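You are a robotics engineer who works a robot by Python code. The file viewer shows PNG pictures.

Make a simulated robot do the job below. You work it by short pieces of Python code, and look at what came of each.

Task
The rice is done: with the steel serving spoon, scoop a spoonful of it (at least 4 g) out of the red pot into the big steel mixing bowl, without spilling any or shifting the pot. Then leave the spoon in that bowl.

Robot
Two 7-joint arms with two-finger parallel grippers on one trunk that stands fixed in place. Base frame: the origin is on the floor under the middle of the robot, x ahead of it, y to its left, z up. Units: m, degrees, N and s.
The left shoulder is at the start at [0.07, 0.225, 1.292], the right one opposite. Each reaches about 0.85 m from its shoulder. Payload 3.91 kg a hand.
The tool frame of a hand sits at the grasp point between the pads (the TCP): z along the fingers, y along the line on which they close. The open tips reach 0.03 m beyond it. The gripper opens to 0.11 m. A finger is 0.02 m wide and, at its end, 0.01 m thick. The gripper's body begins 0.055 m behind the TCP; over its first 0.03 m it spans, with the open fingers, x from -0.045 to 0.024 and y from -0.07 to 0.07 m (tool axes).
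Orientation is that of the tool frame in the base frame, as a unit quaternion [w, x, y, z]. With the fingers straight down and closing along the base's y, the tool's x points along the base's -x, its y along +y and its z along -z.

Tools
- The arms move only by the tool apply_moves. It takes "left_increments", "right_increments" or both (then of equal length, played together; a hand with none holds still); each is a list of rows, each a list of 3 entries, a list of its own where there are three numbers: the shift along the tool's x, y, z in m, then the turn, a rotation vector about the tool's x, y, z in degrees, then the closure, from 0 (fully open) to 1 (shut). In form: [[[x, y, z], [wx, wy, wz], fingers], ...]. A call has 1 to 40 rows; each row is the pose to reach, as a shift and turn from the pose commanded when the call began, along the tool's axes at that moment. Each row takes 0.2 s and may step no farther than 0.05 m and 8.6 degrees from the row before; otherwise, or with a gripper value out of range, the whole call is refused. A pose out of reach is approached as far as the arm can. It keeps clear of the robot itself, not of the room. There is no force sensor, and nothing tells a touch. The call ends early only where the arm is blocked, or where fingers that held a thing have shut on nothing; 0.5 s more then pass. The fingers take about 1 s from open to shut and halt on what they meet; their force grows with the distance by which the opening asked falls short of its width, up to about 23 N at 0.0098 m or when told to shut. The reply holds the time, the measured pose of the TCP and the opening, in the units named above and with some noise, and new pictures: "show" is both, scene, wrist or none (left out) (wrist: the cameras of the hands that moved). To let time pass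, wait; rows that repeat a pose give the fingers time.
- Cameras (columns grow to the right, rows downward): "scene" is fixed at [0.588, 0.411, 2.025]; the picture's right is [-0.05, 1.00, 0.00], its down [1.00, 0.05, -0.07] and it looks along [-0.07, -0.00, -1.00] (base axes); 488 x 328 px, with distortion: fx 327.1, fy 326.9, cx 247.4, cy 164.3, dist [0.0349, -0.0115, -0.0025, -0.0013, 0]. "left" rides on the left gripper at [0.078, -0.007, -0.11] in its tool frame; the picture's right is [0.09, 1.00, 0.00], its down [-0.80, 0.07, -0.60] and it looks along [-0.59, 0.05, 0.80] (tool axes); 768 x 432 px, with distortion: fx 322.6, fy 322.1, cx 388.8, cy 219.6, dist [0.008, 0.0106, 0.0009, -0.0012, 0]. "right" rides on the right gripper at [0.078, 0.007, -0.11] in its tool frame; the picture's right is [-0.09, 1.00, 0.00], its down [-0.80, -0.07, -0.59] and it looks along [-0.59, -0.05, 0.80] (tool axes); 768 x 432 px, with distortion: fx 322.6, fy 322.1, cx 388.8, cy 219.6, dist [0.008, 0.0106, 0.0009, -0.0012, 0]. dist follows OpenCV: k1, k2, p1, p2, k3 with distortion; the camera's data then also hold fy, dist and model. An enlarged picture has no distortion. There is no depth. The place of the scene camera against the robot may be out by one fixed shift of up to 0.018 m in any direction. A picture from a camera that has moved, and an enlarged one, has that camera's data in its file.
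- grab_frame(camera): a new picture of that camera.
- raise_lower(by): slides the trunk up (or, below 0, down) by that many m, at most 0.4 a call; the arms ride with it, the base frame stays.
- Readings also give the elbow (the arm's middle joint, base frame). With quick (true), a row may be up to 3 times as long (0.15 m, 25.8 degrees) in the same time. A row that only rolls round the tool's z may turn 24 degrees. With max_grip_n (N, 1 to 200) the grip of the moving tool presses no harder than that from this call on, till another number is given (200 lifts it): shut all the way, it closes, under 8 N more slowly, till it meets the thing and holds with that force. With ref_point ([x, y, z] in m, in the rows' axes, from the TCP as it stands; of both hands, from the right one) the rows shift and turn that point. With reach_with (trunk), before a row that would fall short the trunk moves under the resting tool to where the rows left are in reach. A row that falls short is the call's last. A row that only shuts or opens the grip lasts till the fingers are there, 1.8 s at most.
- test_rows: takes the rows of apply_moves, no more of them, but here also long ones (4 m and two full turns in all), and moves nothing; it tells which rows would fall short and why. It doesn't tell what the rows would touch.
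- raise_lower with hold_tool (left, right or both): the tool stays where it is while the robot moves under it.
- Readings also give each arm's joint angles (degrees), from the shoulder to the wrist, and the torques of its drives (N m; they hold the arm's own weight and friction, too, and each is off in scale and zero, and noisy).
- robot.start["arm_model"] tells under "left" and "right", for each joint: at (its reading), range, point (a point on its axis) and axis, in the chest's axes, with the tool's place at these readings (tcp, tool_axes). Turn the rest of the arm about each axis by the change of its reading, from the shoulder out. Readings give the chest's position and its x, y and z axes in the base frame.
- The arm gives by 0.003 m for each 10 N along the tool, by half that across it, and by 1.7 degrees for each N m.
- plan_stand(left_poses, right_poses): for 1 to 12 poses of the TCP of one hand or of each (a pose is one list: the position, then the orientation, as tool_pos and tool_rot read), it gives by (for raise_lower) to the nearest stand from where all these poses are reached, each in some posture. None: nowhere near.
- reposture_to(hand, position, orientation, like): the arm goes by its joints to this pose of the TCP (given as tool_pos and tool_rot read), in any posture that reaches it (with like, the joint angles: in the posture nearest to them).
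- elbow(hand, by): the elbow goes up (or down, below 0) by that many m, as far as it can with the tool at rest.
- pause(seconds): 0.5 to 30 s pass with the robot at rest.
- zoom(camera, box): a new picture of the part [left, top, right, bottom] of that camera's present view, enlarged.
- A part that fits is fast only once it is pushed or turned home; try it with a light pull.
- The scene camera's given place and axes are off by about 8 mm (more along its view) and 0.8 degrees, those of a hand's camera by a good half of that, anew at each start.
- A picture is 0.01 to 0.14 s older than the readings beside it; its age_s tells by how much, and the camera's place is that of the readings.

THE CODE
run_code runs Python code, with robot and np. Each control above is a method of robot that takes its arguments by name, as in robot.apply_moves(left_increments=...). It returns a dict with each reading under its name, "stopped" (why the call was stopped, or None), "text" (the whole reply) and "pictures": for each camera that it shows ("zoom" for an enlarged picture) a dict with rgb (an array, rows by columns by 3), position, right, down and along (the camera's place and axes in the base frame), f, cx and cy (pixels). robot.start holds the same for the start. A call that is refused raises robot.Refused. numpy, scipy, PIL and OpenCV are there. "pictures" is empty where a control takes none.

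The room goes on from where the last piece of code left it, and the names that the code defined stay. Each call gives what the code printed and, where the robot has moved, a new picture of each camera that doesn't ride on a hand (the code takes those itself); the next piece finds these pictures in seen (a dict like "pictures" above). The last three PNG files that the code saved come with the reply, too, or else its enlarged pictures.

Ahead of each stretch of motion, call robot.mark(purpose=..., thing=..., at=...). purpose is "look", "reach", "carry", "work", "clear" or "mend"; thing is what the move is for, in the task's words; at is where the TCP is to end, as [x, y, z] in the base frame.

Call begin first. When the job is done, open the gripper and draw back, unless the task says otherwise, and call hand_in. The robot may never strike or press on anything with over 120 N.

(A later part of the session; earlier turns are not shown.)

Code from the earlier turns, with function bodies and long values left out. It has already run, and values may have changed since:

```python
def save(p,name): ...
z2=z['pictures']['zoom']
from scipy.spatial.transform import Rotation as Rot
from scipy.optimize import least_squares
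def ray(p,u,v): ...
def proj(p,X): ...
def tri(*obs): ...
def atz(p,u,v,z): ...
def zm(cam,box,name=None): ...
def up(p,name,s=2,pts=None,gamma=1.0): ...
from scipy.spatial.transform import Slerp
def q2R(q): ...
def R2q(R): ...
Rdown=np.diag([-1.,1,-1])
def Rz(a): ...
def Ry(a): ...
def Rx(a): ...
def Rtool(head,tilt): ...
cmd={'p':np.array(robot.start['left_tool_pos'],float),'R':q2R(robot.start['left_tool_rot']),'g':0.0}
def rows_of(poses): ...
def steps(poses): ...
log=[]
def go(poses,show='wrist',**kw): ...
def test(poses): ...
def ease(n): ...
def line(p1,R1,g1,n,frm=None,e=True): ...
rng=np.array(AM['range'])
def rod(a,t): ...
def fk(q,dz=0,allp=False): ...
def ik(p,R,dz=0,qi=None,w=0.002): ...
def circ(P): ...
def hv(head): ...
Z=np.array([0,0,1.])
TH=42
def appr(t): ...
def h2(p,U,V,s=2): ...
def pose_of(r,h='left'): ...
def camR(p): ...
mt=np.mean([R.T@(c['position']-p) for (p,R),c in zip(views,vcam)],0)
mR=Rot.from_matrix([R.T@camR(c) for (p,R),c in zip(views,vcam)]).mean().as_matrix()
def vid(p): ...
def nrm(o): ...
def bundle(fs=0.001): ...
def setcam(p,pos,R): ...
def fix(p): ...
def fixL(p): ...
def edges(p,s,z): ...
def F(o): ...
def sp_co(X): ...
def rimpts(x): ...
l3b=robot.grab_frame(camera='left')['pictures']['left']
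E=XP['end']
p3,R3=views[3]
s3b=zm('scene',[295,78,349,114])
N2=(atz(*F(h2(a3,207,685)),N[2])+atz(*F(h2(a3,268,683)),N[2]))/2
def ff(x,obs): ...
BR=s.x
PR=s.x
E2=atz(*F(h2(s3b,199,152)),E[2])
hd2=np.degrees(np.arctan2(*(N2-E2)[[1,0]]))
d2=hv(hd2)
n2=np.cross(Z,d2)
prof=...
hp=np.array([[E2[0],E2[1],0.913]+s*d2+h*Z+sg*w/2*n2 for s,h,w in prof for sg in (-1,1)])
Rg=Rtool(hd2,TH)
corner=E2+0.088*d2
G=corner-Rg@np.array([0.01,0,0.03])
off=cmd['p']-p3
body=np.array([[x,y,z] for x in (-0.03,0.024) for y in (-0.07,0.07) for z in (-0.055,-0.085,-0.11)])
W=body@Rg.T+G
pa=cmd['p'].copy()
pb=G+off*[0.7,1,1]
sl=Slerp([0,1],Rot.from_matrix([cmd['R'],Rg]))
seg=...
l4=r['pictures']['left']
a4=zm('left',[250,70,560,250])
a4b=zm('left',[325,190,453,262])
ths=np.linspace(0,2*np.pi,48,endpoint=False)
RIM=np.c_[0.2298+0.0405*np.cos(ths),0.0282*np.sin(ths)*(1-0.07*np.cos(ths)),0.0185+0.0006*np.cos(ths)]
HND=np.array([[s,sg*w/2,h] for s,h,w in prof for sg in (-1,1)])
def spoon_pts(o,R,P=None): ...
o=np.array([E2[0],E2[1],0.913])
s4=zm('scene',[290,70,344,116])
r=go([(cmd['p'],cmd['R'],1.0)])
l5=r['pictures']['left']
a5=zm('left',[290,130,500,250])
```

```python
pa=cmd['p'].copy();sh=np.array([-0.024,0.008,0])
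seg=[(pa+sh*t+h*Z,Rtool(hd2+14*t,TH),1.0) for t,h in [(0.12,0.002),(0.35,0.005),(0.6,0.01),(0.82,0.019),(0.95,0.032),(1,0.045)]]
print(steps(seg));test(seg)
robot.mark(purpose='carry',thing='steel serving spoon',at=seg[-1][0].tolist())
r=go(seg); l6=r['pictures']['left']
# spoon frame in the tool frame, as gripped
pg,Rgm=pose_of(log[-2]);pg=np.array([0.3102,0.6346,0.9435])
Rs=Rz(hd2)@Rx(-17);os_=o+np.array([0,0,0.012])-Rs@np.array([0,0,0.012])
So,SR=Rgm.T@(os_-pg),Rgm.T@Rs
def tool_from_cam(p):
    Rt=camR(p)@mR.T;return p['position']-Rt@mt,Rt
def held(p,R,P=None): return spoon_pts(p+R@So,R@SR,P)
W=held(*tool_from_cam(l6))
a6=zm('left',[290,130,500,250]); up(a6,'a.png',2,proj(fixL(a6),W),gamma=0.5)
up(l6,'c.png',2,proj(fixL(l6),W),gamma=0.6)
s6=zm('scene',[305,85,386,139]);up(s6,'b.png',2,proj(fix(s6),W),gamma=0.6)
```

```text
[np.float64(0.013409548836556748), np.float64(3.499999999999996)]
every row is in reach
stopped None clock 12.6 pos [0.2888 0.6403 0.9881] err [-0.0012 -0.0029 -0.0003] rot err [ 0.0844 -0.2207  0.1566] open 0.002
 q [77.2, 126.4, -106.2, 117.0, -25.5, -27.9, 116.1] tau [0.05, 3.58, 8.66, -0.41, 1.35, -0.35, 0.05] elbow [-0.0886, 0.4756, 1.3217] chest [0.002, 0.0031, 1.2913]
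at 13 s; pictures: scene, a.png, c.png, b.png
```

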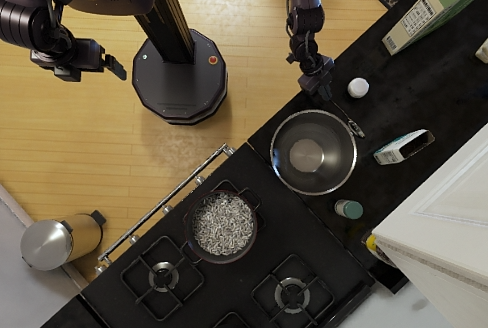

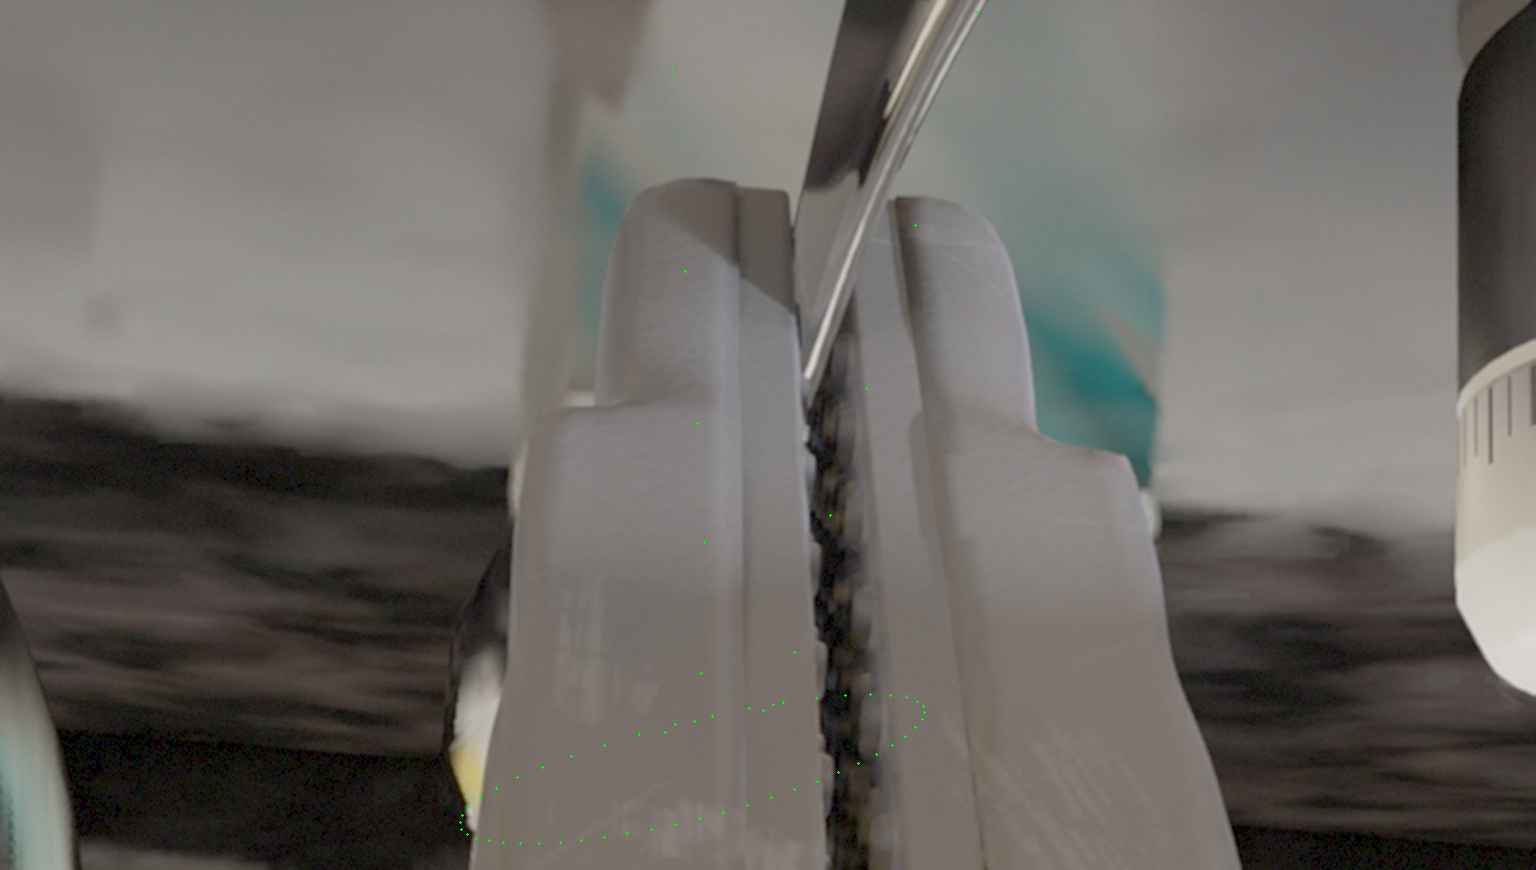

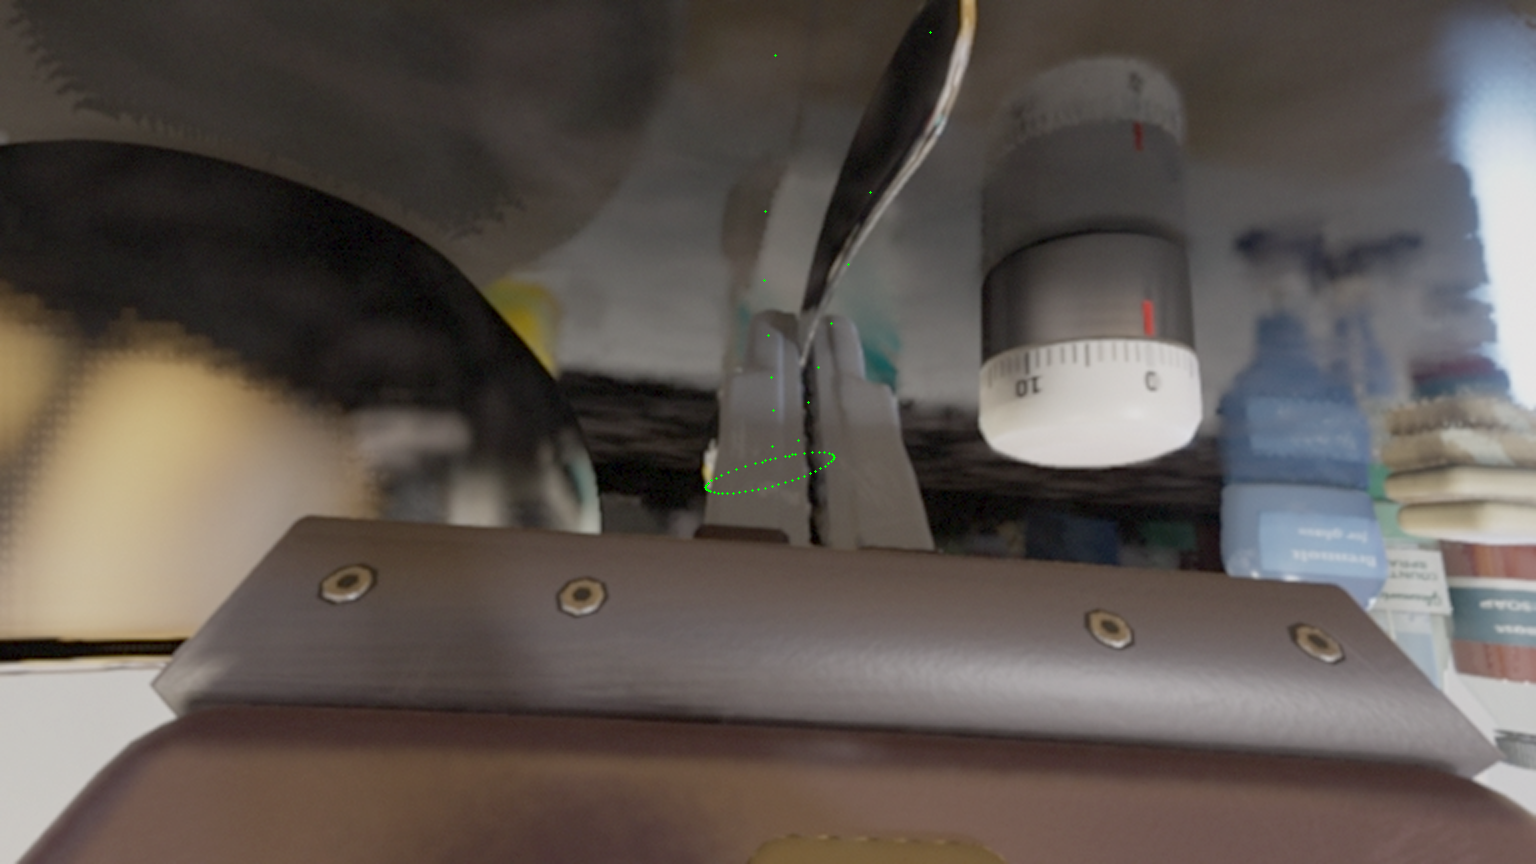

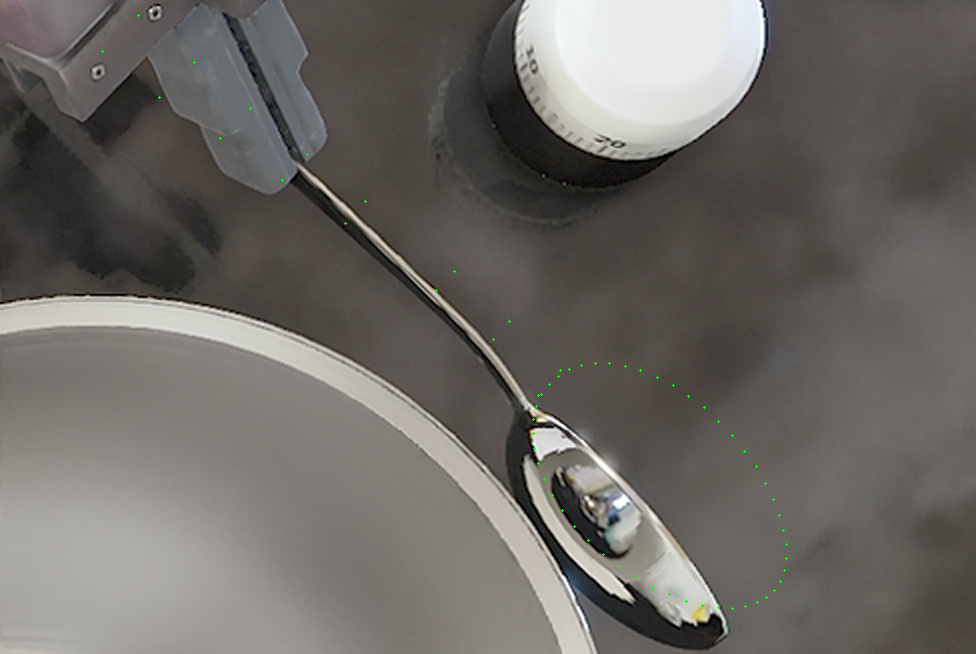

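```python
p6,R6=tool_from_cam(l6);print(p6,pose_of(log[-1])[0])
# mid-surface of the handle
mid=np.c_[prof[:,0],prof[:,1]-0.0012,prof[:,2]]
ss=np.linspace(0.008,0.189,60)
def hedge(sg): return np.c_[ss,sg*np.interp(ss,mid[:,0],mid[:,2])/2,np.interp(ss,mid[:,0],mid[:,1])]
GP=np.array([0.09,0,np.interp(0.09,mid[:,0],mid[:,1])])
R0s=Rtool(0,TH).T@Rx(-90)@Ry(9.8)
def inhand(x):
    R=Rot.from_rotvec(x[3:6]).as_matrix()@R0s;return np.array([0.004,0,0.026])+x[:3]-R@GP,R
def dist_poly(uv,P):
    a,b=P[:-1],P[1:];t=np.clip(((uv-a)*(b-a)).sum(1)/((b-a)**2).sum(1),0,1);return np.linalg.norm(a+t[:,None]*(b-a)-uv,axis=1).min()
RIMc=np.r_[RIM,RIM[:1]]
OBS=[]  # (camera, tool pose, curve, pixel, sigma)
def addobs(cam,pose,curve,pts,sig,s=2):
    for U,V in pts: OBS.append((cam,pose,curve,np.array([(U+.5)/s-.5,(V+.5)/s-.5]),sig))
addobs(fixL(l6),(p6,R6),hedge(-1),[(941,122),(900,178),(850,248),(822,310)],1)
addobs(fixL(l6),(p6,R6),hedge(1),[(895,75),(850,170),(826,235)],2)
addobs(fix(s6),(p6,R6),hedge(-1),[(305,172),(400,262),(480,345),(530,408)],2)
addobs(fix(s6),(p6,R6),RIMc[24:],[(580,440),(640,505),(700,580)],2)
addobs(fix(s6),(p6,R6),np.array([RIM[0],RIM[0]+1e-5]),[(726,638)],3)
addobs(fix(s6),(p6,R6),np.array([hedge(-1)[-1],hedge(-1)[-1]+1e-5]),[(535,412)],3)
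def fit_inhand(x0=np.zeros(6)):
    def f(x):
        o_,R_=inhand(x);r=[]
        for cam,(p,R),cv,uv,sg in OBS: r.append(dist_poly(uv,proj(cam,(cv@R_.T+o_)@R.T+p))/sg)
        return np.r_[r,x/np.array([0.005,0.0007,0.005,0.04,0.15,0.04])]
    s=least_squares(f,x0,x_scale=[.001]*3+[.01]*3);print(s.x[:3],np.degrees(s.x[3:]),np.round(s.fun,1));return s.x
xh=fit_inhand();So,SR=inhand(xh);print(So,SR)
ALL=np.r_[RIM,hedge(1)[::3],hedge(-1)[::3]]
W=held(p6,R6,ALL)
up(a6,'a.png',2,proj(fixL(a6),W),gamma=0.5);up(l6,'c.png',2,proj(fixL(l6),W),gamma=0.6);up(s6,'b.png',2,proj(fix(s6),W),gamma=0.6)
```

```text
[0.2874 0.6417 0.988 ] [0.2888 0.6403 0.9881]
[-0.0017  0.0007  0.0033] [ 0.1386 -4.4637  0.7106] [ 1.6  0.   1.6  0.1  0.7  0.1  0.2  0.5  0.8  0.6  1.2  0.6  1.2  0.5
  2.6  1.5 -0.3  1.   0.7  0.1 -0.5  0.3]
[ 0.0738  0.0081 -0.0257] [[-0.7792  0.6092 -0.1473]
 [-0.1811  0.0061  0.9834]
 [ 0.6     0.793   0.1056]]
at 13 s; pictures: a.png, c.png, b.png
```

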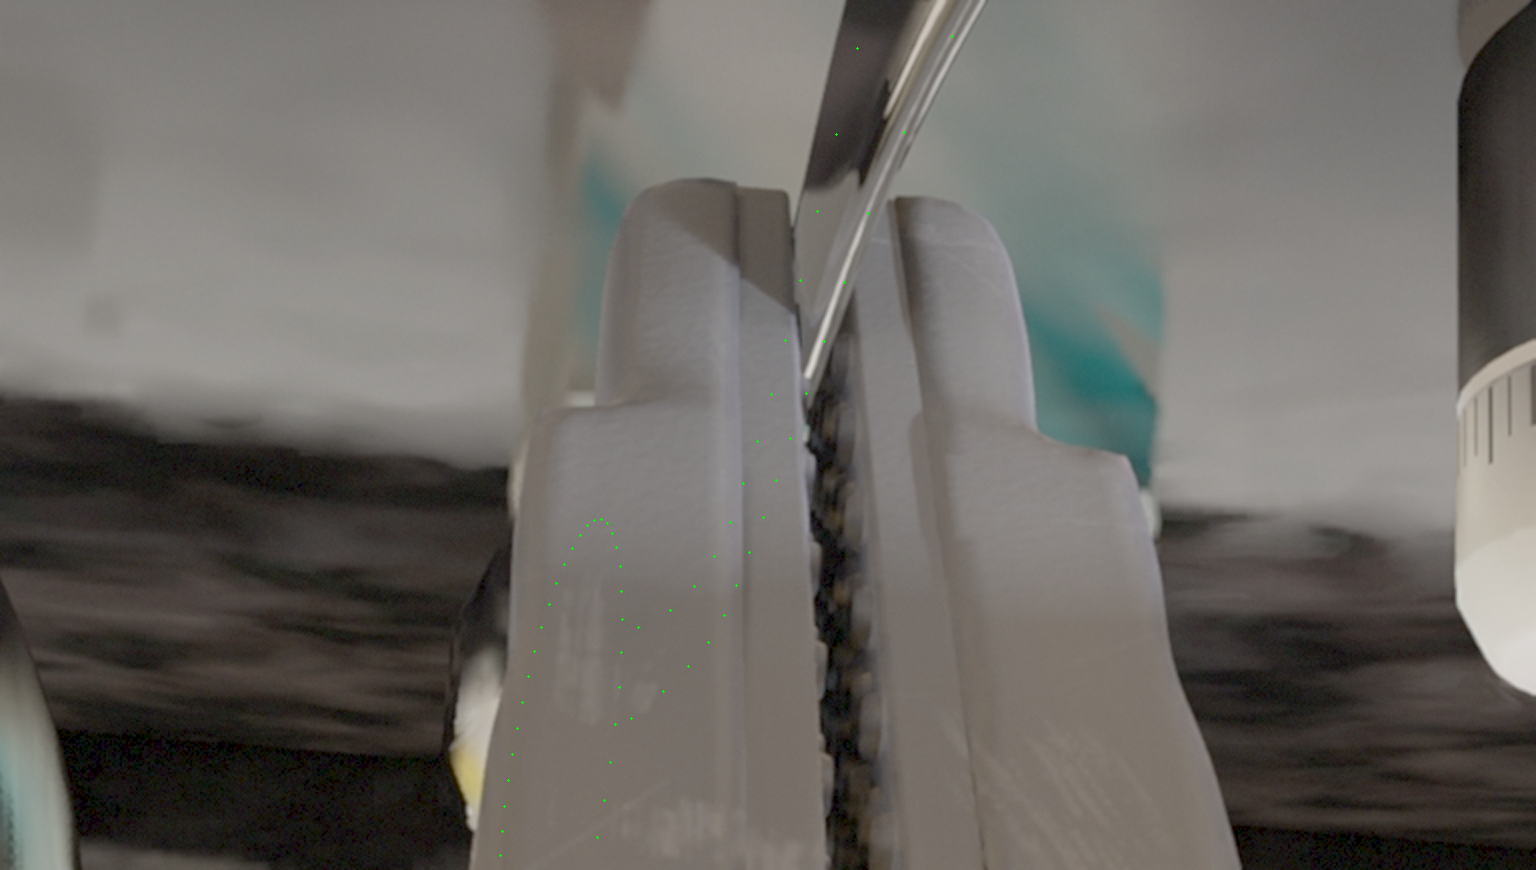

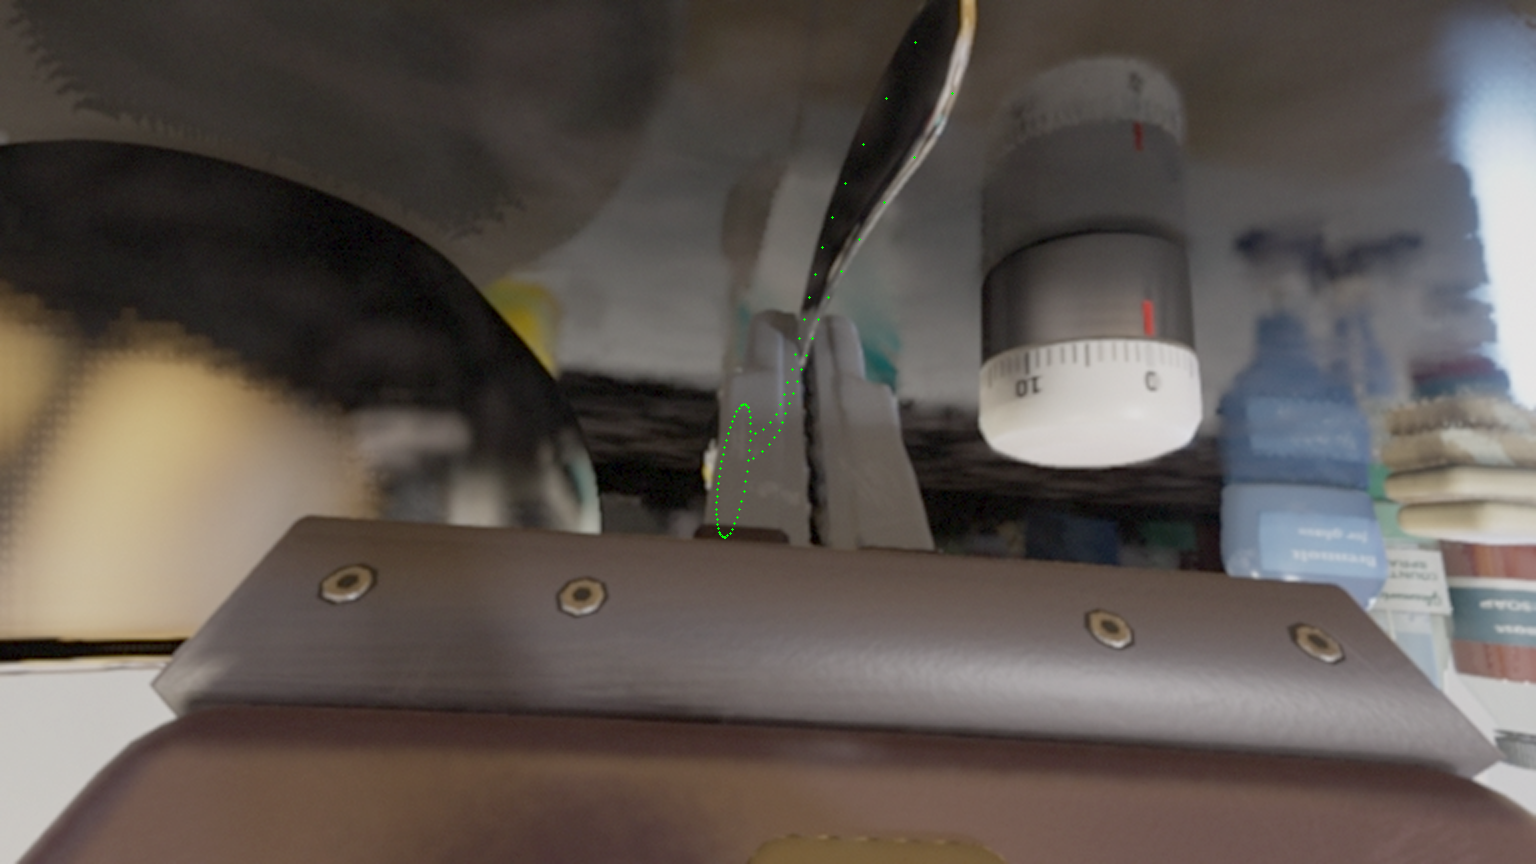

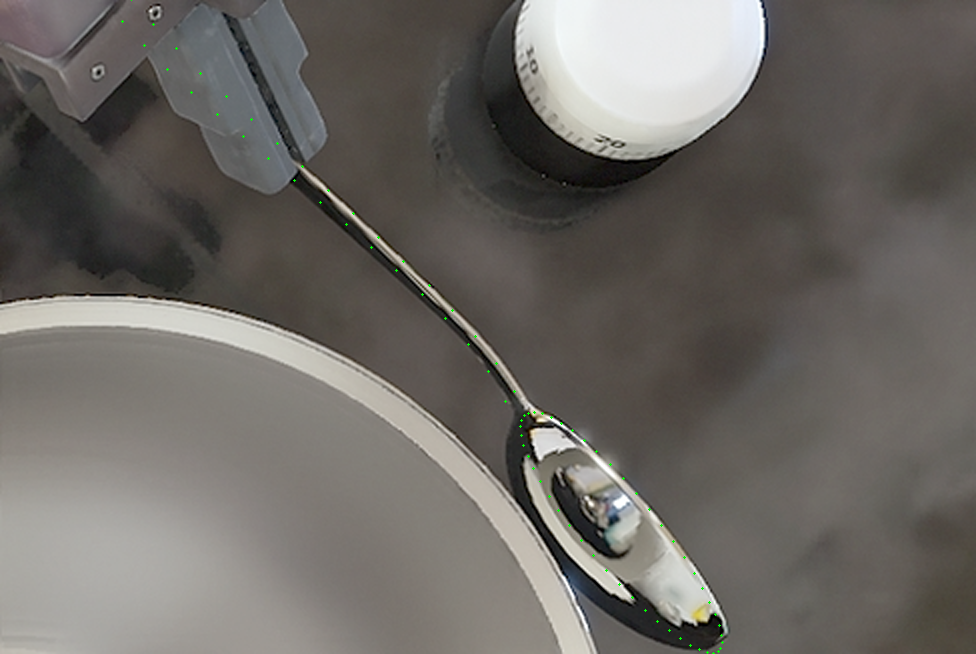

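```python
q1=zm('scene',[196,190,250,226]);up(q1,'a.png',3,gamma=0.7)
q2=zm('scene',[190,222,244,258]);up(q2,'b.png',3,gamma=0.7)
q3=zm('right',[480,215,565,268]);up(q3,'c.png',2,gamma=0.7)
W=held(p6,R6,np.r_[RIM,[[0.23,0,0]]]);print(np.linalg.norm(W[:,:2]-BR[:2],axis=1).min(),W[:,2].min(),W[:,2].max())
```

```text
0.15297585226240404 0.9469022526637284 1.0035451497068881
at 13 s; pictures: a.png, b.png, c.png
```

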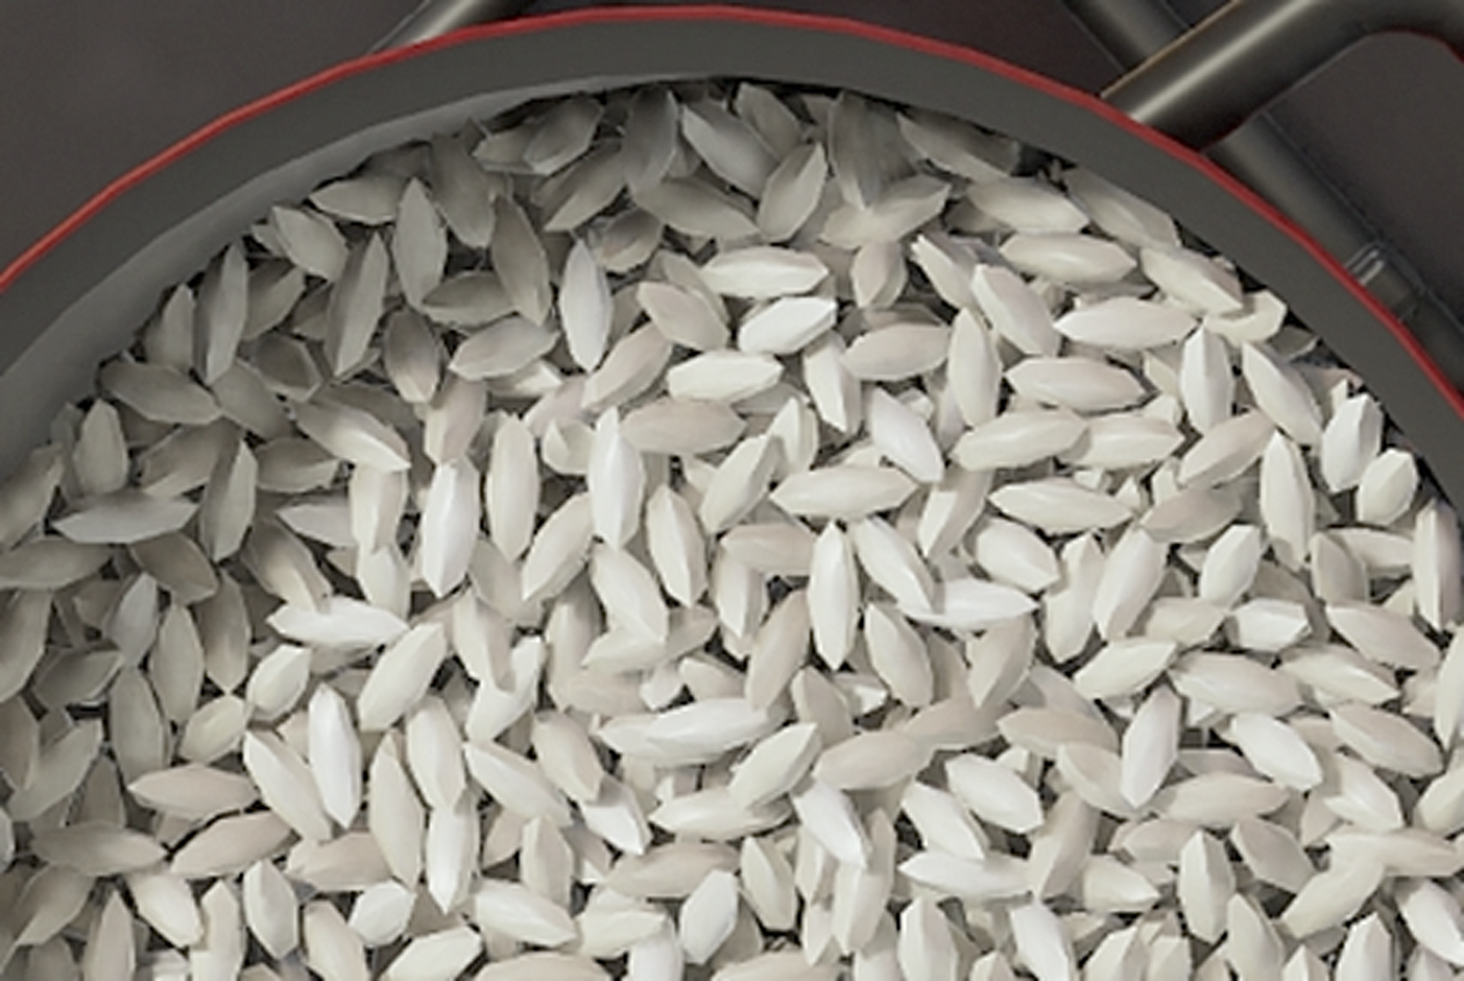

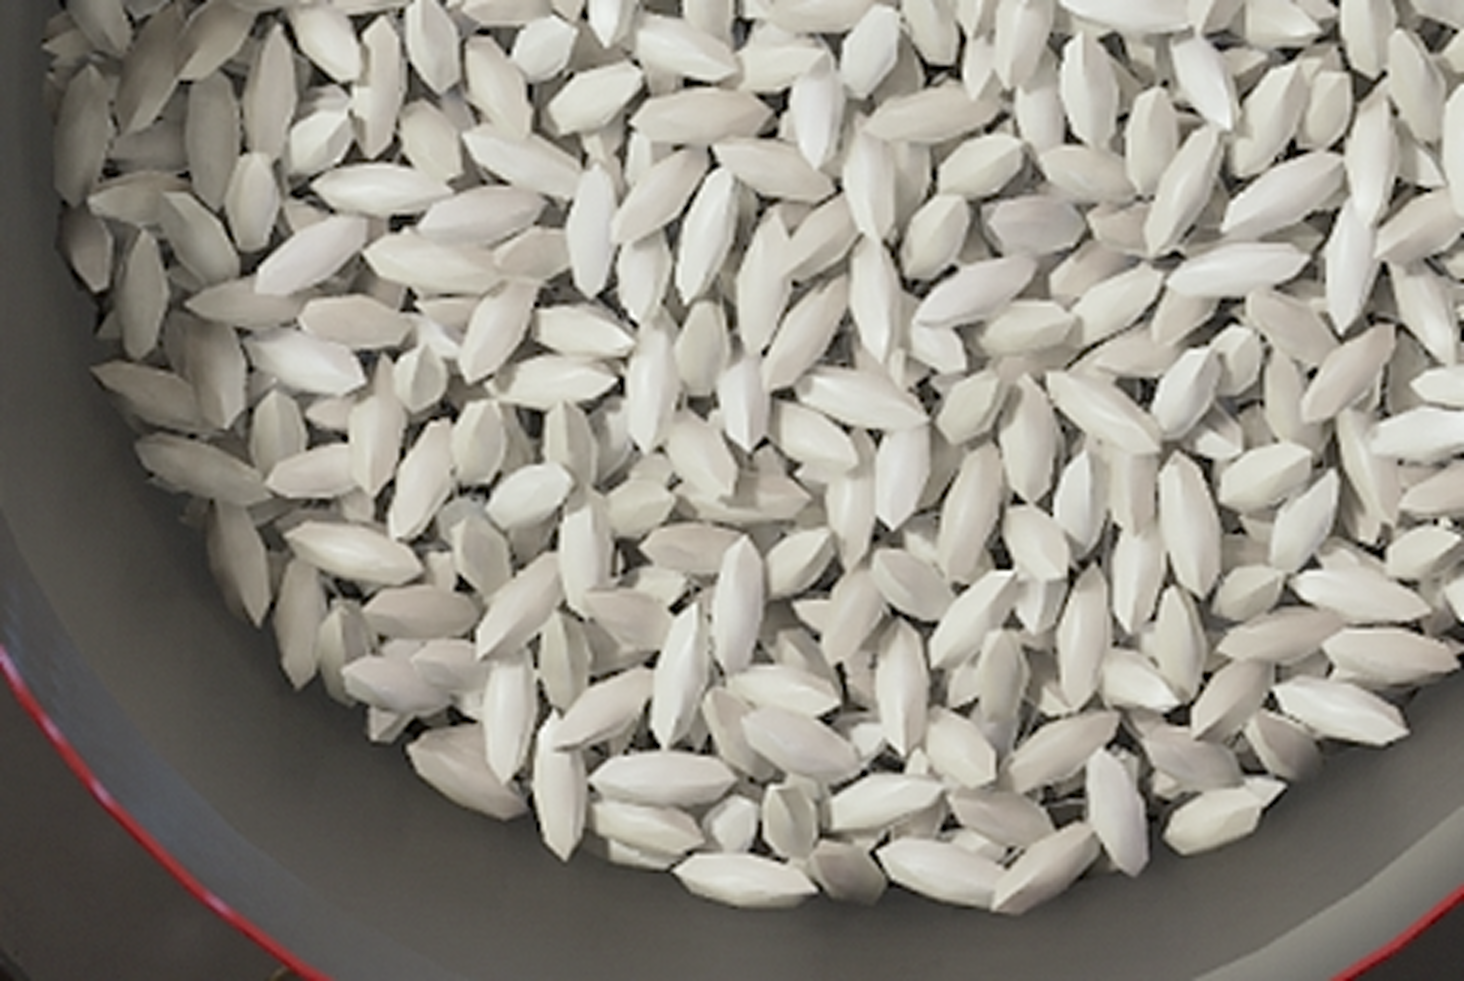

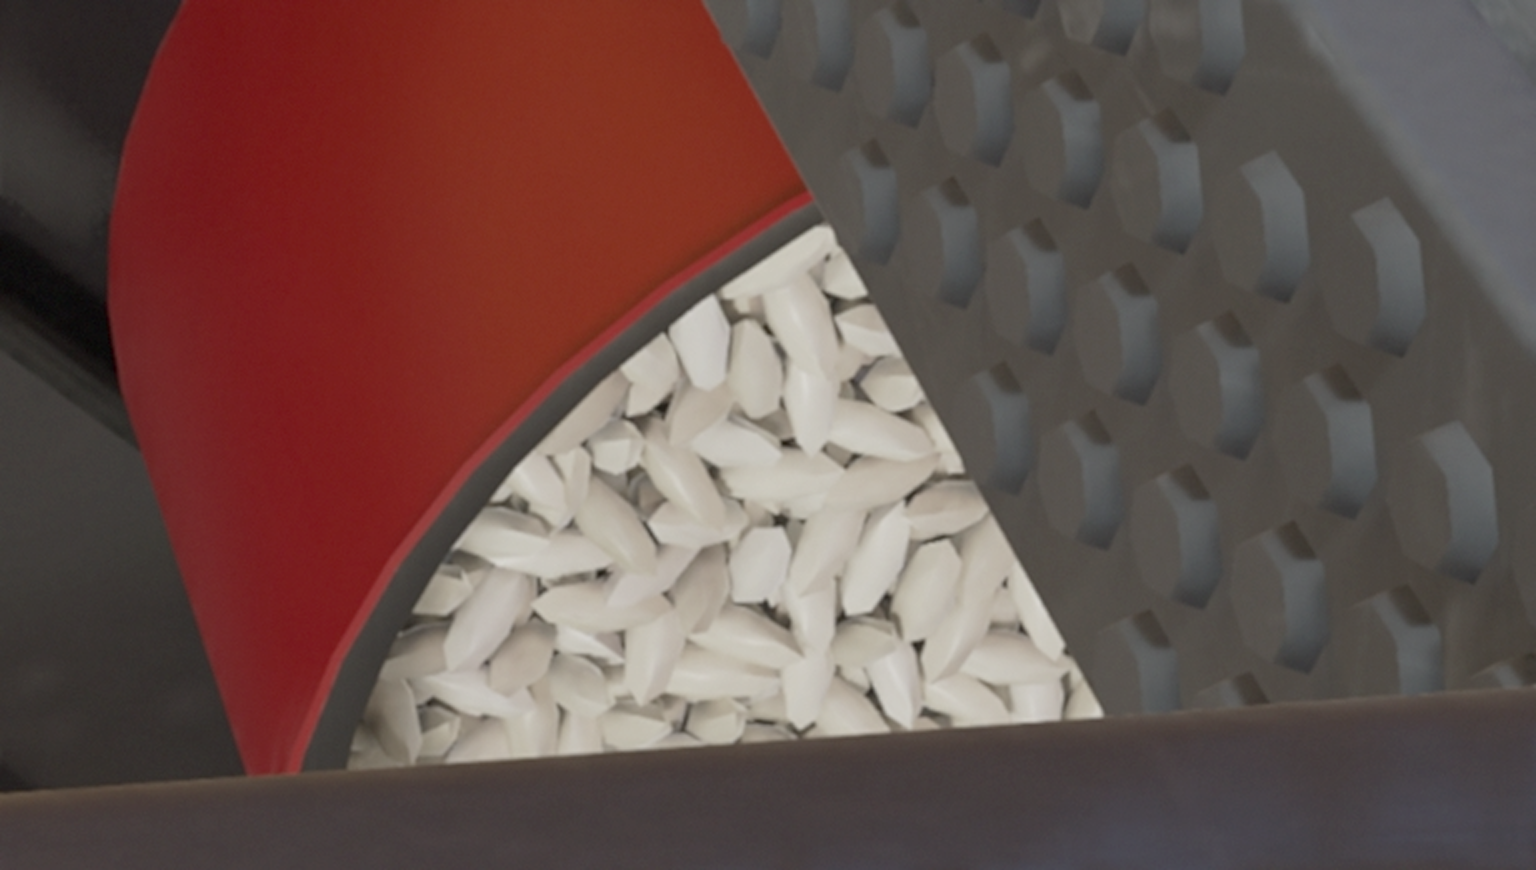

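```python
from scipy.interpolate import PchipInterpolator
from scipy.spatial import cKDTree
TIP=np.array([0.27,0,0.0188]);HEAD=np.array([0.23,0,0.0185])
def Rsp(h,p,r): return Rz(h)@Ry(p)@Rx(r)
def tool_for(X,h,p,r,ref=TIP):
    Rs=Rsp(h,p,r);Rt=Rs@SR.T;return np.array(X)-Rs@ref-Rt@So,Rt
def sp_state(p,R,ref=TIP):
    return np.r_[p+R@(So+SR@ref),Rot.from_matrix(R@SR).as_euler('ZYX',degrees=True)]
def boxpts(x,y,z,st=0.006):
    g=np.stack(np.meshgrid(*[np.linspace(a,b,max(2,int(abs(b-a)/st)+1)) for a,b in (x,y,z)],indexing='ij'),-1)
    m=np.zeros(g.shape[:3],bool);m[[0,-1]]=1;m[:,[0,-1]]=1;m[:,:,[0,-1]]=1;return g[m]
def fingers(w=0.002):
    return np.concatenate([boxpts((-.01,.01),(sg*w/2,sg*(w/2+t)),z,0.003) for sg in (1,-1) for t,z in ((0.011,(0.03,0.008)),(0.016,(0.008,-0.025)),(0.02,(-0.025,-0.055)))])
BODY=np.r_[boxpts((-.028,.024),(-.072,.072),(-.055,-.12)),boxpts((-.047,-.028),(-.025,.025),(-.055,-.11)),boxpts((.024,.105),(-.035,.025),(-.09,-.15)),boxpts((-.045,.045),(-.045,.045),(-.12,-.24))]
UNDER=np.concatenate([np.c_[0.2298+(RIM[:,0]-0.2298)*k,RIM[:,1]*k,np.full(len(RIM),0.0185*k**2.3)] for k in (0.01,0.3,0.55,0.75,0.9,1)])
SPN=np.r_[UNDER,hedge(1)-[0,0,.0013],hedge(-1)-[0,0,.0013],[[0,0,0]]]
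def rev(c,prof_,st=0.002):
    P=np.array(prof_);L=np.r_[0,np.cumsum(np.linalg.norm(np.diff(P,axis=0),axis=1))];t=np.arange(0,L[-1],st);r=np.interp(t,L,P[:,0]);z=np.interp(t,L,P[:,1]);a=np.linspace(0,2*np.pi,300)
    return np.stack([c[0]+np.outer(r,np.cos(a)),c[1]+np.outer(r,np.sin(a)),np.outer(z,np.ones_like(a))],-1).reshape(-1,3)
hpts=[atz(*F((z2,u,v)),1.03) for u,v in [(284,69),(311,53),(351,93),(334,122)]]
HPT=np.concatenate([np.linspace(a,b,20) for a,b in zip(hpts[:-1],hpts[1:])])+[0,0,0.006];HPT=np.r_[HPT,np.c_[2*PR[:2]-HPT[:,:2],HPT[:,2]]]
BPROF=[(0,0.917),(0.055,0.917),(0.08,0.937),(0.10,0.965),(0.114,1.0),(0.123,1.038),(0.131,1.038)]
def mkobst():
    global OB
    OB={'pot':cKDTree(np.r_[rev(PR,[(0,0.942),(0.096,0.942),(0.099,1.047),(0.108,1.047),(0.106,0.935)]),HPT]),'bowl':cKDTree(rev(BR,BPROF)),
    'rhand':cKDTree(np.r_[BODY,fingers(0.11)]@Rdown.T+[0.369,0.069,1.348])}
mkobst()
def clear(poses,w=0.002,every=1):
    for i,(p,R,*_) in enumerate(poses):
        if i%every and i!=len(poses)-1: continue
        parts={'sp':held(p,R,SPN),'fi':fingers(w)@R.T+p,'bo':BODY@R.T+p}
        print(i,np.round(sp_state(p,R),3),' '.join('%s-%s %d'%(a,b,1e3*dd) for a,P in parts.items() for b,T in OB.items() for dd in [T.query(P,distance_upper_bound=0.08)[0].min()] if dd<0.08))
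def spline(keys,ts,n,ref=TIP,g=1.0,e=True):
    f=PchipInterpolator(ts,np.array(keys,float));tt=ts[0]+(ts[-1]-ts[0])*(ease(n) if e else np.arange(1,n+1)/n)
    return [(*tool_for(k[:3],*k[3:],ref=ref),g) for k in f(tt)]
HS=-15
def pk(u,z,ph,r=0): return [*(PR[:2]+u*hv(HS)[:2]),z,HS,ph,r]
k0=sp_state(cmd['p'],cmd['R'],GP);print(k0)
kE=sp_state(*tool_for(pk(-0.04,1.075,48)[:3],HS,48,0),GP);print(kE)
keys=[k0,k0+[-0.004,0,0.075,0,0,0],[0.305,0.635,1.11,k0[3]-2,k0[4]+2,-85],[0.40,0.53,1.19,15,18,-48],[0.51,0.41,1.225,-7,38,-12],kE]
toPot=spline(keys,[0,2,4,10,16,19],24,GP,e=False);print(steps(toPot))
clear(toPot,every=2)
skeys=[pk(-0.04,1.075,48),pk(-0.025,0.992,52),pk(0.008,0.964,47),pk(0.048,0.963,40),pk(0.073,0.977,33),pk(0.078,1.0,25),pk(0.074,1.035,15),pk(0.06,1.085,3)]
scoop=spline(skeys,[0,4,8,12,15,18,21,24],24,e=False);print(steps([toPot[-1]]+scoop));clear(scoop,every=2)
test(toPot+scoop[1::2])
```

```text
[  0.3012   0.6571   0.965   38.4599  -4.3287 -88.8476]
[  0.5618   0.3761   1.2022 -15.      48.      -0.    ]
[np.float64(0.03239026966869464), np.float64(7.905501582659464)]
0 [  0.433   0.776   1.009  38.46   -4.329 -88.848] sp-bowl 32 fi-bowl 56 bo-bowl 46
2 [  0.432   0.775   1.068  38.357  -4.225 -88.647] sp-bowl 29 fi-bowl 57
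4 [  0.443   0.75    1.117  36.52   -2.388 -85.113] sp-bowl 52
6 [  0.467   0.718   1.137  32.787   1.224 -78.422] sp-bowl 72
8 [  0.502   0.673   1.143  26.859   6.866 -68.153] 
10 [  0.539   0.623   1.143  20.124  13.215 -56.655] 
12 [  0.571   0.573   1.14   13.934  18.979 -46.211] 
14 [  0.598   0.52    1.138   7.911  24.274 -36.152] 
16 [  0.624   0.466   1.135   1.814  29.545 -26.098] bo-rhand 73
18 [  0.646   0.418   1.129  -3.908  34.809 -16.857] bo-rhand 50
20 [ 0.663  0.381  1.115 -8.845 40.083 -9.159] sp-pot 68 bo-rhand 43
22 [  0.678   0.354   1.09  -13.088  45.361  -2.774] sp-pot 53 bo-rhand 45
23 [  0.685   0.343   1.075 -15.     48.     -0.   ] sp-pot 46 bo-rhand 51
[np.float64(0.4432502251391026), np.float64(125.81839092088765)]
0 [  0.687   0.342   1.048 -15.     49.82    0.   ] sp-pot 29 bo-rhand 63
2 [  0.695   0.34    1.006 -15.     51.773   0.   ] sp-pot 19
4 [  0.706   0.338   0.982 -15.     51.492   0.   ] sp-pot 22 fi-pot 61
6 [  0.723   0.333   0.967 -15.     48.602  -0.   ] sp-pot 18 fi-pot 37
8 [  0.741   0.328   0.964 -15.     45.464  -0.   ] sp-pot 20 fi-pot 22 bo-pot 66
10 [  0.761   0.323   0.963 -15.     41.953   0.   ] sp-pot 20 fi-pot 13 bo-pot 51
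12 [  0.78    0.318   0.965 -15.     37.843   0.   ] sp-pot 21 fi-pot 7 bo-pot 39
14 [  0.794   0.314   0.977 -15.     33.      0.   ] sp-pot 23 fi-pot 5 bo-pot 33
16 [  0.798   0.313   0.991 -15.     27.838  -0.   ] sp-pot 19 fi-pot 4 bo-pot 34
18 [  0.799   0.313   1.01  -15.     21.899   0.   ] sp-pot 20 fi-pot 4 bo-pot 38
20 [  0.795   0.314   1.035 -15.     15.      0.   ] sp-pot 23 fi-pot 8 bo-pot 43
22 [  0.788   0.316   1.067 -15.      7.229   0.   ] sp-pot 31 fi-pot 18 bo-pot 50
23 [  0.782   0.317   1.085 -15.      3.      0.   ] sp-pot 37 fi-pot 25 bo-pot 54
left hand would fall short: row 17, 18, 19, 20, 21, 22, 23, 25, 26, 27, 28, 29, 30, 31, 32, 33, 34, 35, 36 (row 17: joint 2, 5 at its end (1 is at the shoulder); short by 0.008 m and 2.0 degrees; another posture of the arm reaches the last pose; with reach_with the robot looks for a place from which the rows are in reach)
at 13 s; pictures: scene
```

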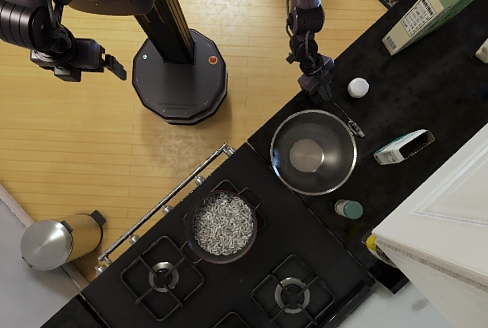

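```python
qn=np.array(log[-1]['left_joint angles'])
def plan(hs):
    global HS
    HS=hs
    kE=sp_state(*tool_for(pk(-0.04,1.075,48)[:3],HS,48,0),GP)
    k2=np.array([0.305,0.635,1.11,k0[3]-2,k0[4]+2,-85])
    km=k2+(kE-k2)*np.array([.5,.5,.85,.5,.5,.55])
    toPot=spline([k0,k0+[-0.004,0,0.075,0,0,0],k2,km,kE],[0,2,4,12,20],20,GP,e=False)
    skeys=[pk(-0.04,1.075,48),pk(-0.025,0.992,52),pk(0.008,0.964,47),pk(0.048,0.963,41),pk(0.073,0.977,35),pk(0.078,1.0,27),pk(0.074,1.035,16),pk(0.06,1.085,3)]
    return toPot,spline(skeys,[0,4,8,12,15,18,21,24],12,e=False)
for hs in (-30,-45,-60,-75):
    a,b=plan(hs);print('HS',hs);test(a+b)
    q=qn
    for i,(p,R,g) in enumerate(a+b):
        q,e=ik(p,R,0,q)
        if i in (10,19,25,31): print('  ',i,np.round(q),round(e,4),fk(q,0,True)[2][3])
    clear(b[5:],every=2)
```

```text
HS -30
left hand would fall short: row 32 (row 32: joint 1, 2 at its end (1 is at the shoulder); short by 0.004 m and 3.0 degrees; another posture of the arm reaches the last pose; with reach_with the robot looks for a place from which the rows are in reach)
   10 [ -2. 135.  -2. 124. -73. -14. 125.] 0.0 [0.0985 0.4392 1.5025]
   19 [-25. 117.  25. 123. -55. -46.  39.] 0.0 [0.1465 0.4886 1.4168]
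   25 [-59. 132.  29. 108. -28. -60.  42.] 0.0 [0.2568 0.4415 1.3869]
   31 [-66. 147.  -1. 104.  58. -80.  27.] 0.007 [0.3079 0.3891 1.377 ]
0 [  0.765   0.309   0.963 -30.     41.      0.   ] sp-pot 20 fi-pot 13 bo-pot 45
2 [  0.789   0.295   0.983 -30.     32.596  -0.   ] sp-pot 21 fi-pot 11 bo-pot 33 bo-bowl 76
4 [  0.79    0.295   1.022 -30.     19.931  -0.   ] sp-pot 22 fi-pot 10 bo-pot 41 bo-bowl 46
6 [  0.776   0.303   1.085 -30.      3.      0.   ] sp-pot 37 sp-bowl 59 fi-pot 25 bo-pot 54 bo-bowl 31
HS -45
left hand would fall short: row 32 (row 32: joint 1, 2 at its end (1 is at the shoulder); short by 0.004 m and 3.0 degrees; another posture of the arm reaches the last pose; with reach_with the robot looks for a place from which the rows are in reach)
   10 [  5. 130.  -8. 122. -68. -18. 112.] 0.0 [0.0741 0.4583 1.4831]
   19 [ 37.  93. -33. 116. -32. -33. -11.] 0.0 [0.0799 0.5257 1.3077]
   25 [ 24.  70. -39. 106.   2. -40. -37.] 0.0 [0.1294 0.504  1.1963]
   31 [  3.  62. -29. 100.  34. -15. -29.] 0.0 [0.0952 0.485  1.143 ]
0 [  0.758   0.299   0.963 -45.     41.     -0.   ] sp-pot 20 fi-pot 13 bo-pot 45 bo-bowl 53
2 [  0.777   0.279   0.983 -45.     32.596   0.   ] sp-pot 21 fi-pot 11 bo-pot 33 bo-bowl 56
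4 [  0.778   0.279   1.022 -45.     19.931  -0.   ] sp-pot 22 sp-bowl 72 fi-pot 10 bo-pot 40 bo-bowl 24
6 [  0.766   0.29    1.085 -45.      3.      0.   ] sp-pot 37 sp-bowl 45 fi-pot 25 fi-bowl 72 bo-pot 47 bo-bowl 0
HS -60
every row is in reach
   10 [ 12. 125. -14. 120. -63. -20.  99.] 0.0 [0.0553 0.4749 1.4603]
   19 [ 38.  92. -35. 102. -25.  -8. -26.] 0.0 [0.0843 0.5258 1.301 ]
   25 [ 24.  73. -36.  97.  -6. -15. -38.] 0.0 [0.1247 0.5091 1.209 ]
   31 [ 13.  69. -38.  88.  27.   5. -13.] 0.0 [0.1131 0.5012 1.1808]
0 [  0.748   0.291   0.963 -60.     41.     -0.   ] sp-pot 20 fi-pot 13 bo-pot 30 bo-bowl 22
2 [  0.762   0.267   0.983 -60.     32.596   0.   ] sp-pot 21 fi-pot 11 bo-pot 18 bo-bowl 17
4 [  0.762   0.267   1.022 -60.     19.931  -0.   ] sp-pot 22 sp-bowl 76 fi-pot 10 fi-bowl 67 bo-pot 21 bo-bowl 11
6 [  0.754   0.281   1.085 -60.      3.      0.   ] sp-pot 37 sp-bowl 49 fi-pot 25 fi-bowl 48 bo-pot 27 bo-bowl 0
HS -75
every row is in reach
   10 [ 18. 120. -18. 118. -59. -20.  86.] 0.0 [0.0435 0.4878 1.4375]
   19 [ 62.  80. -52.  79. -34.  14. -44.] 0.0 [0.1353 0.5183 1.272 ]
   25 [ 33.  69. -38.  81. -16.   9. -46.] 0.0 [0.1482 0.5013 1.2019]
   31 [ 20.  59. -24.  70.   0.  32. -23.] 0.0 [0.1414 0.4783 1.1464]
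0 [  0.736   0.286   0.963 -75.     41.     -0.   ] sp-pot 20 fi-pot 13 fi-bowl 76 bo-pot 26 bo-bowl 8
2 [  0.743   0.26    0.983 -75.     32.596   0.   ] sp-pot 21 fi-pot 11 fi-bowl 79 bo-pot 14 bo-bowl 3
4 [  0.743   0.259   1.022 -75.     19.931  -0.   ] sp-pot 22 fi-pot 10 fi-bowl 63 bo-pot 18 bo-bowl 0
6 [  0.739   0.275   1.085 -75.      3.      0.   ] sp-pot 37 sp-bowl 73 fi-pot 25 fi-bowl 47 bo-pot 28 bo-bowl 0
at 13 s; pictures: scene
```

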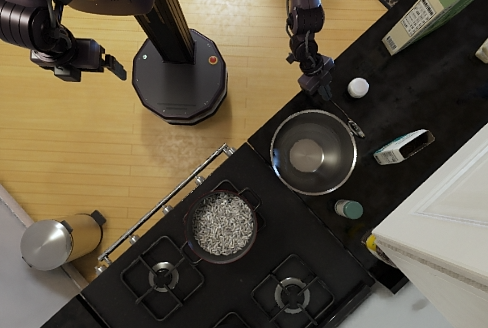

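```python
def swivel(q):
    P=fk(q,0,True)[2];S,El,Wr=P[1],P[3],P[5];a=(Wr-S)/np.linalg.norm(Wr-S);dn=-Z-(-Z@a)*a;dn/=np.linalg.norm(dn);lf=np.cross(a,dn)
    return np.degrees(np.arctan2((El-S)@lf,(El-S)@dn))
def iks(p,R,psi,qi):
    def f(q):
        a,b=fk(q);return np.r_[a-p,0.2*Rot.from_matrix(R.T@b).as_rotvec(),0.002*(swivel(q)-psi)]
    s=least_squares(f,qi,x_scale=50,max_nfev=40);return s.x,np.linalg.norm(s.fun)
print('now',swivel(qn))
for hs in (-20,-32):
    a,b=plan(hs)
    P={'lift':a[3][:2],'mid':a[10][:2],'entry':a[-1][:2],'deep':b[5][:2],'out':b[-1][:2],'high':tool_for(pk(0.05,1.15,0)[:3],hs,0,0),'overbowl':tool_for([*BR[:2],1.14],hs,0,0,HEAD),'inbowl':tool_for([*BR[:2],0.99],hs,38,-10,HEAD),'dump':tool_for([*BR[:2],0.96],hs,38,-90,HEAD)}
    for nm,(p,R) in P.items():
        out=[];q=np.array([20,60,-30,110,0,-30,0.])
        for psi in (10,35,60,85,110,135):
            q,e=iks(p,R,psi,q);m=np.minimum(q-rng[:,0],rng[:,1]-q);out.append('%d:%4d(j%d)%s'%(psi,m.min(),m.argmin()+1,'!' if e>1e-3 else ''))
        print(hs,nm,out)
```

```text
now 112.28200787746698
-20 lift ['10:   9(j6)', '35:  -4(j5)', '60: -28(j5)', '85: -46(j5)', '110: -62(j1)', '135:-102(j1)']
-20 mid ['10:  -4(j6)', '35:   0(j6)', '60:  -3(j6)', '85: -12(j6)', '110: -24(j6)', '135: -40(j5)']
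-20 entry ['10: -20(j5)', '35:  14(j5)', '60:  18(j4)', '85:  -3(j5)', '110: -28(j5)', '135: -44(j5)']
-20 deep ['10:  23(j5)', '35:  16(j5)', '60:  17(j5)', '85:  35(j6)', '110:  21(j5)', '135:  10(j3)']
-20 out ['10:  32(j2)', '35:  22(j5)', '60:   7(j5)', '85:  -6(j5)', '110: -23(j5)', '135: -79(j5)']
-20 high ['10:  31(j4)', '35:  21(j5)', '60:   5(j5)', '85: -10(j5)', '110: -30(j5)', '135: -90(j5)']
-20 overbowl ['10:  21(j2)', '35:  24(j4)', '60:  15(j1)', '85:  -4(j1)', '110: -27(j1)', '135: -64(j1)']
-20 inbowl ['10:  21(j4)', '35:  21(j4)', '60:  17(j1)', '85:  -7(j1)', '110: -40(j1)', '135: -82(j1)']
-20 dump ['10:  -7(j6)', '35: -19(j6)', '60: -38(j6)', '85: -60(j6)', '110: -82(j6)', '135:-102(j6)']
-32 lift ['10:   9(j6)', '35:  -4(j5)', '60: -28(j5)', '85: -46(j5)', '110: -62(j1)', '135:-102(j1)']
-32 mid ['10:   1(j6)', '35:   4(j6)', '60:   0(j6)', '85: -45(j1)', '110:-132(j1)', '135:-137(j1)']
-32 entry ['10:  21(j4)', '35:  20(j4)', '60:  20(j5)', '85:  22(j4)', '110:  -5(j3)', '135: -25(j3)']
-32 deep ['10:  33(j2)', '35:  36(j4)', '60:  35(j4)', '85:  35(j4)', '110:  17(j3)', '135:  -9(j3)']
-32 out ['10:  31(j2)', '35:  37(j4)', '60:  34(j5)', '85:  21(j5)', '110:  10(j5)', '135: -17(j3)']
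-32 high ['10:  30(j4)', '35:  30(j4)', '60:  32(j4)', '85:  22(j5)', '110:   9(j3)', '135: -24(j3)']
-32 overbowl ['10:  25(j5)', '35:  38(j4)', '60:  18(j1)', '85:  -2(j1)', '110: -26(j1)', '135: -60(j1)']
-32 inbowl ['10:  20(j5)', '35:  31(j4)', '60:  19(j1)', '85:  -5(j1)', '110: -37(j1)', '135: -77(j1)']
-32 dump ['10: -93(j5)', '35: -95(j5)', '60: -96(j5)', '85: -96(j5)', '110: -96(j5)', '135: -96(j5)']
at 13 s; pictures: none, as the robot has not moved
```

```python
def plan2(hs,fr):
    a,b=plan(hs)
    kE=sp_state(*tool_for(pk(-0.04,1.075,48)[:3],HS,48,0),GP)
    k2=np.array([0.305,0.635,1.11,k0[3]-2,k0[4]+2,-85])
    km=k2+(kE-k2)*np.array(fr)
    a=spline([k0,k0+[-0.004,0,0.075,0,0,0],k2,km,kE],[0,2,4,12,20],20,GP,e=False)
    rest=[(*tool_for(pk(0.05,1.15,0)[:3],hs,0,0),1),(*tool_for([*BR[:2],1.15],hs,0,0,HEAD),1),(*tool_for([*BR[:2],0.99],hs,38,-10,HEAD),1),(*tool_for([*BR[:2],0.96],hs,38,-90,HEAD),1)]
    return a,b,rest
for fr in ([.5,.5,.85,.5,.5,.55],[.25,.25,.6,.8,.1,.8],[.25,.25,.6,.5,.1,.9],[.3,.3,.6,1.0,.2,.7]):
    a,b,rest=plan2(-30,fr);print(fr,steps(a));t=test(a+b+rest)
print(t)
```

```text
[0.5, 0.5, 0.85, 0.5, 0.5, 0.55] [np.float64(0.04076553833854806), np.float64(10.163563240282388)]
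left hand would fall short: row 32, 34 (row 32: joint 1, 2 at its end (1 is at the shoulder); short by 0.004 m and 3.0 degrees; another posture of the arm reaches the last pose; with reach_with the robot looks for a place from which the rows are in reach)
[0.25, 0.25, 0.6, 0.8, 0.1, 0.8] [np.float64(0.04426757620759112), np.float64(14.190935710992747)]
every row is in reach
[0.25, 0.25, 0.6, 0.5, 0.1, 0.9] [np.float64(0.04253859356644397), np.float64(13.813014374928109)]
left hand would fall short: row 11, 12, 13, 14, 15, 32, 33, 34 (row 11: joint 5, 7 at its end (1 is at the shoulder); short by 0.009 m and 8.0 degrees; another posture of the arm reaches the last pose; with reach_with the robot looks for a place from which the rows are in reach)
[0.3, 0.3, 0.6, 1.0, 0.2, 0.7] [np.float64(0.041864769936841434), np.float64(15.342467851434746)]
every row is in reach
{'stopped': None, 'text': 'every row is in reach', 'every row is in reach': '', 'pictures': {}}
at 13 s; pictures: scene
```

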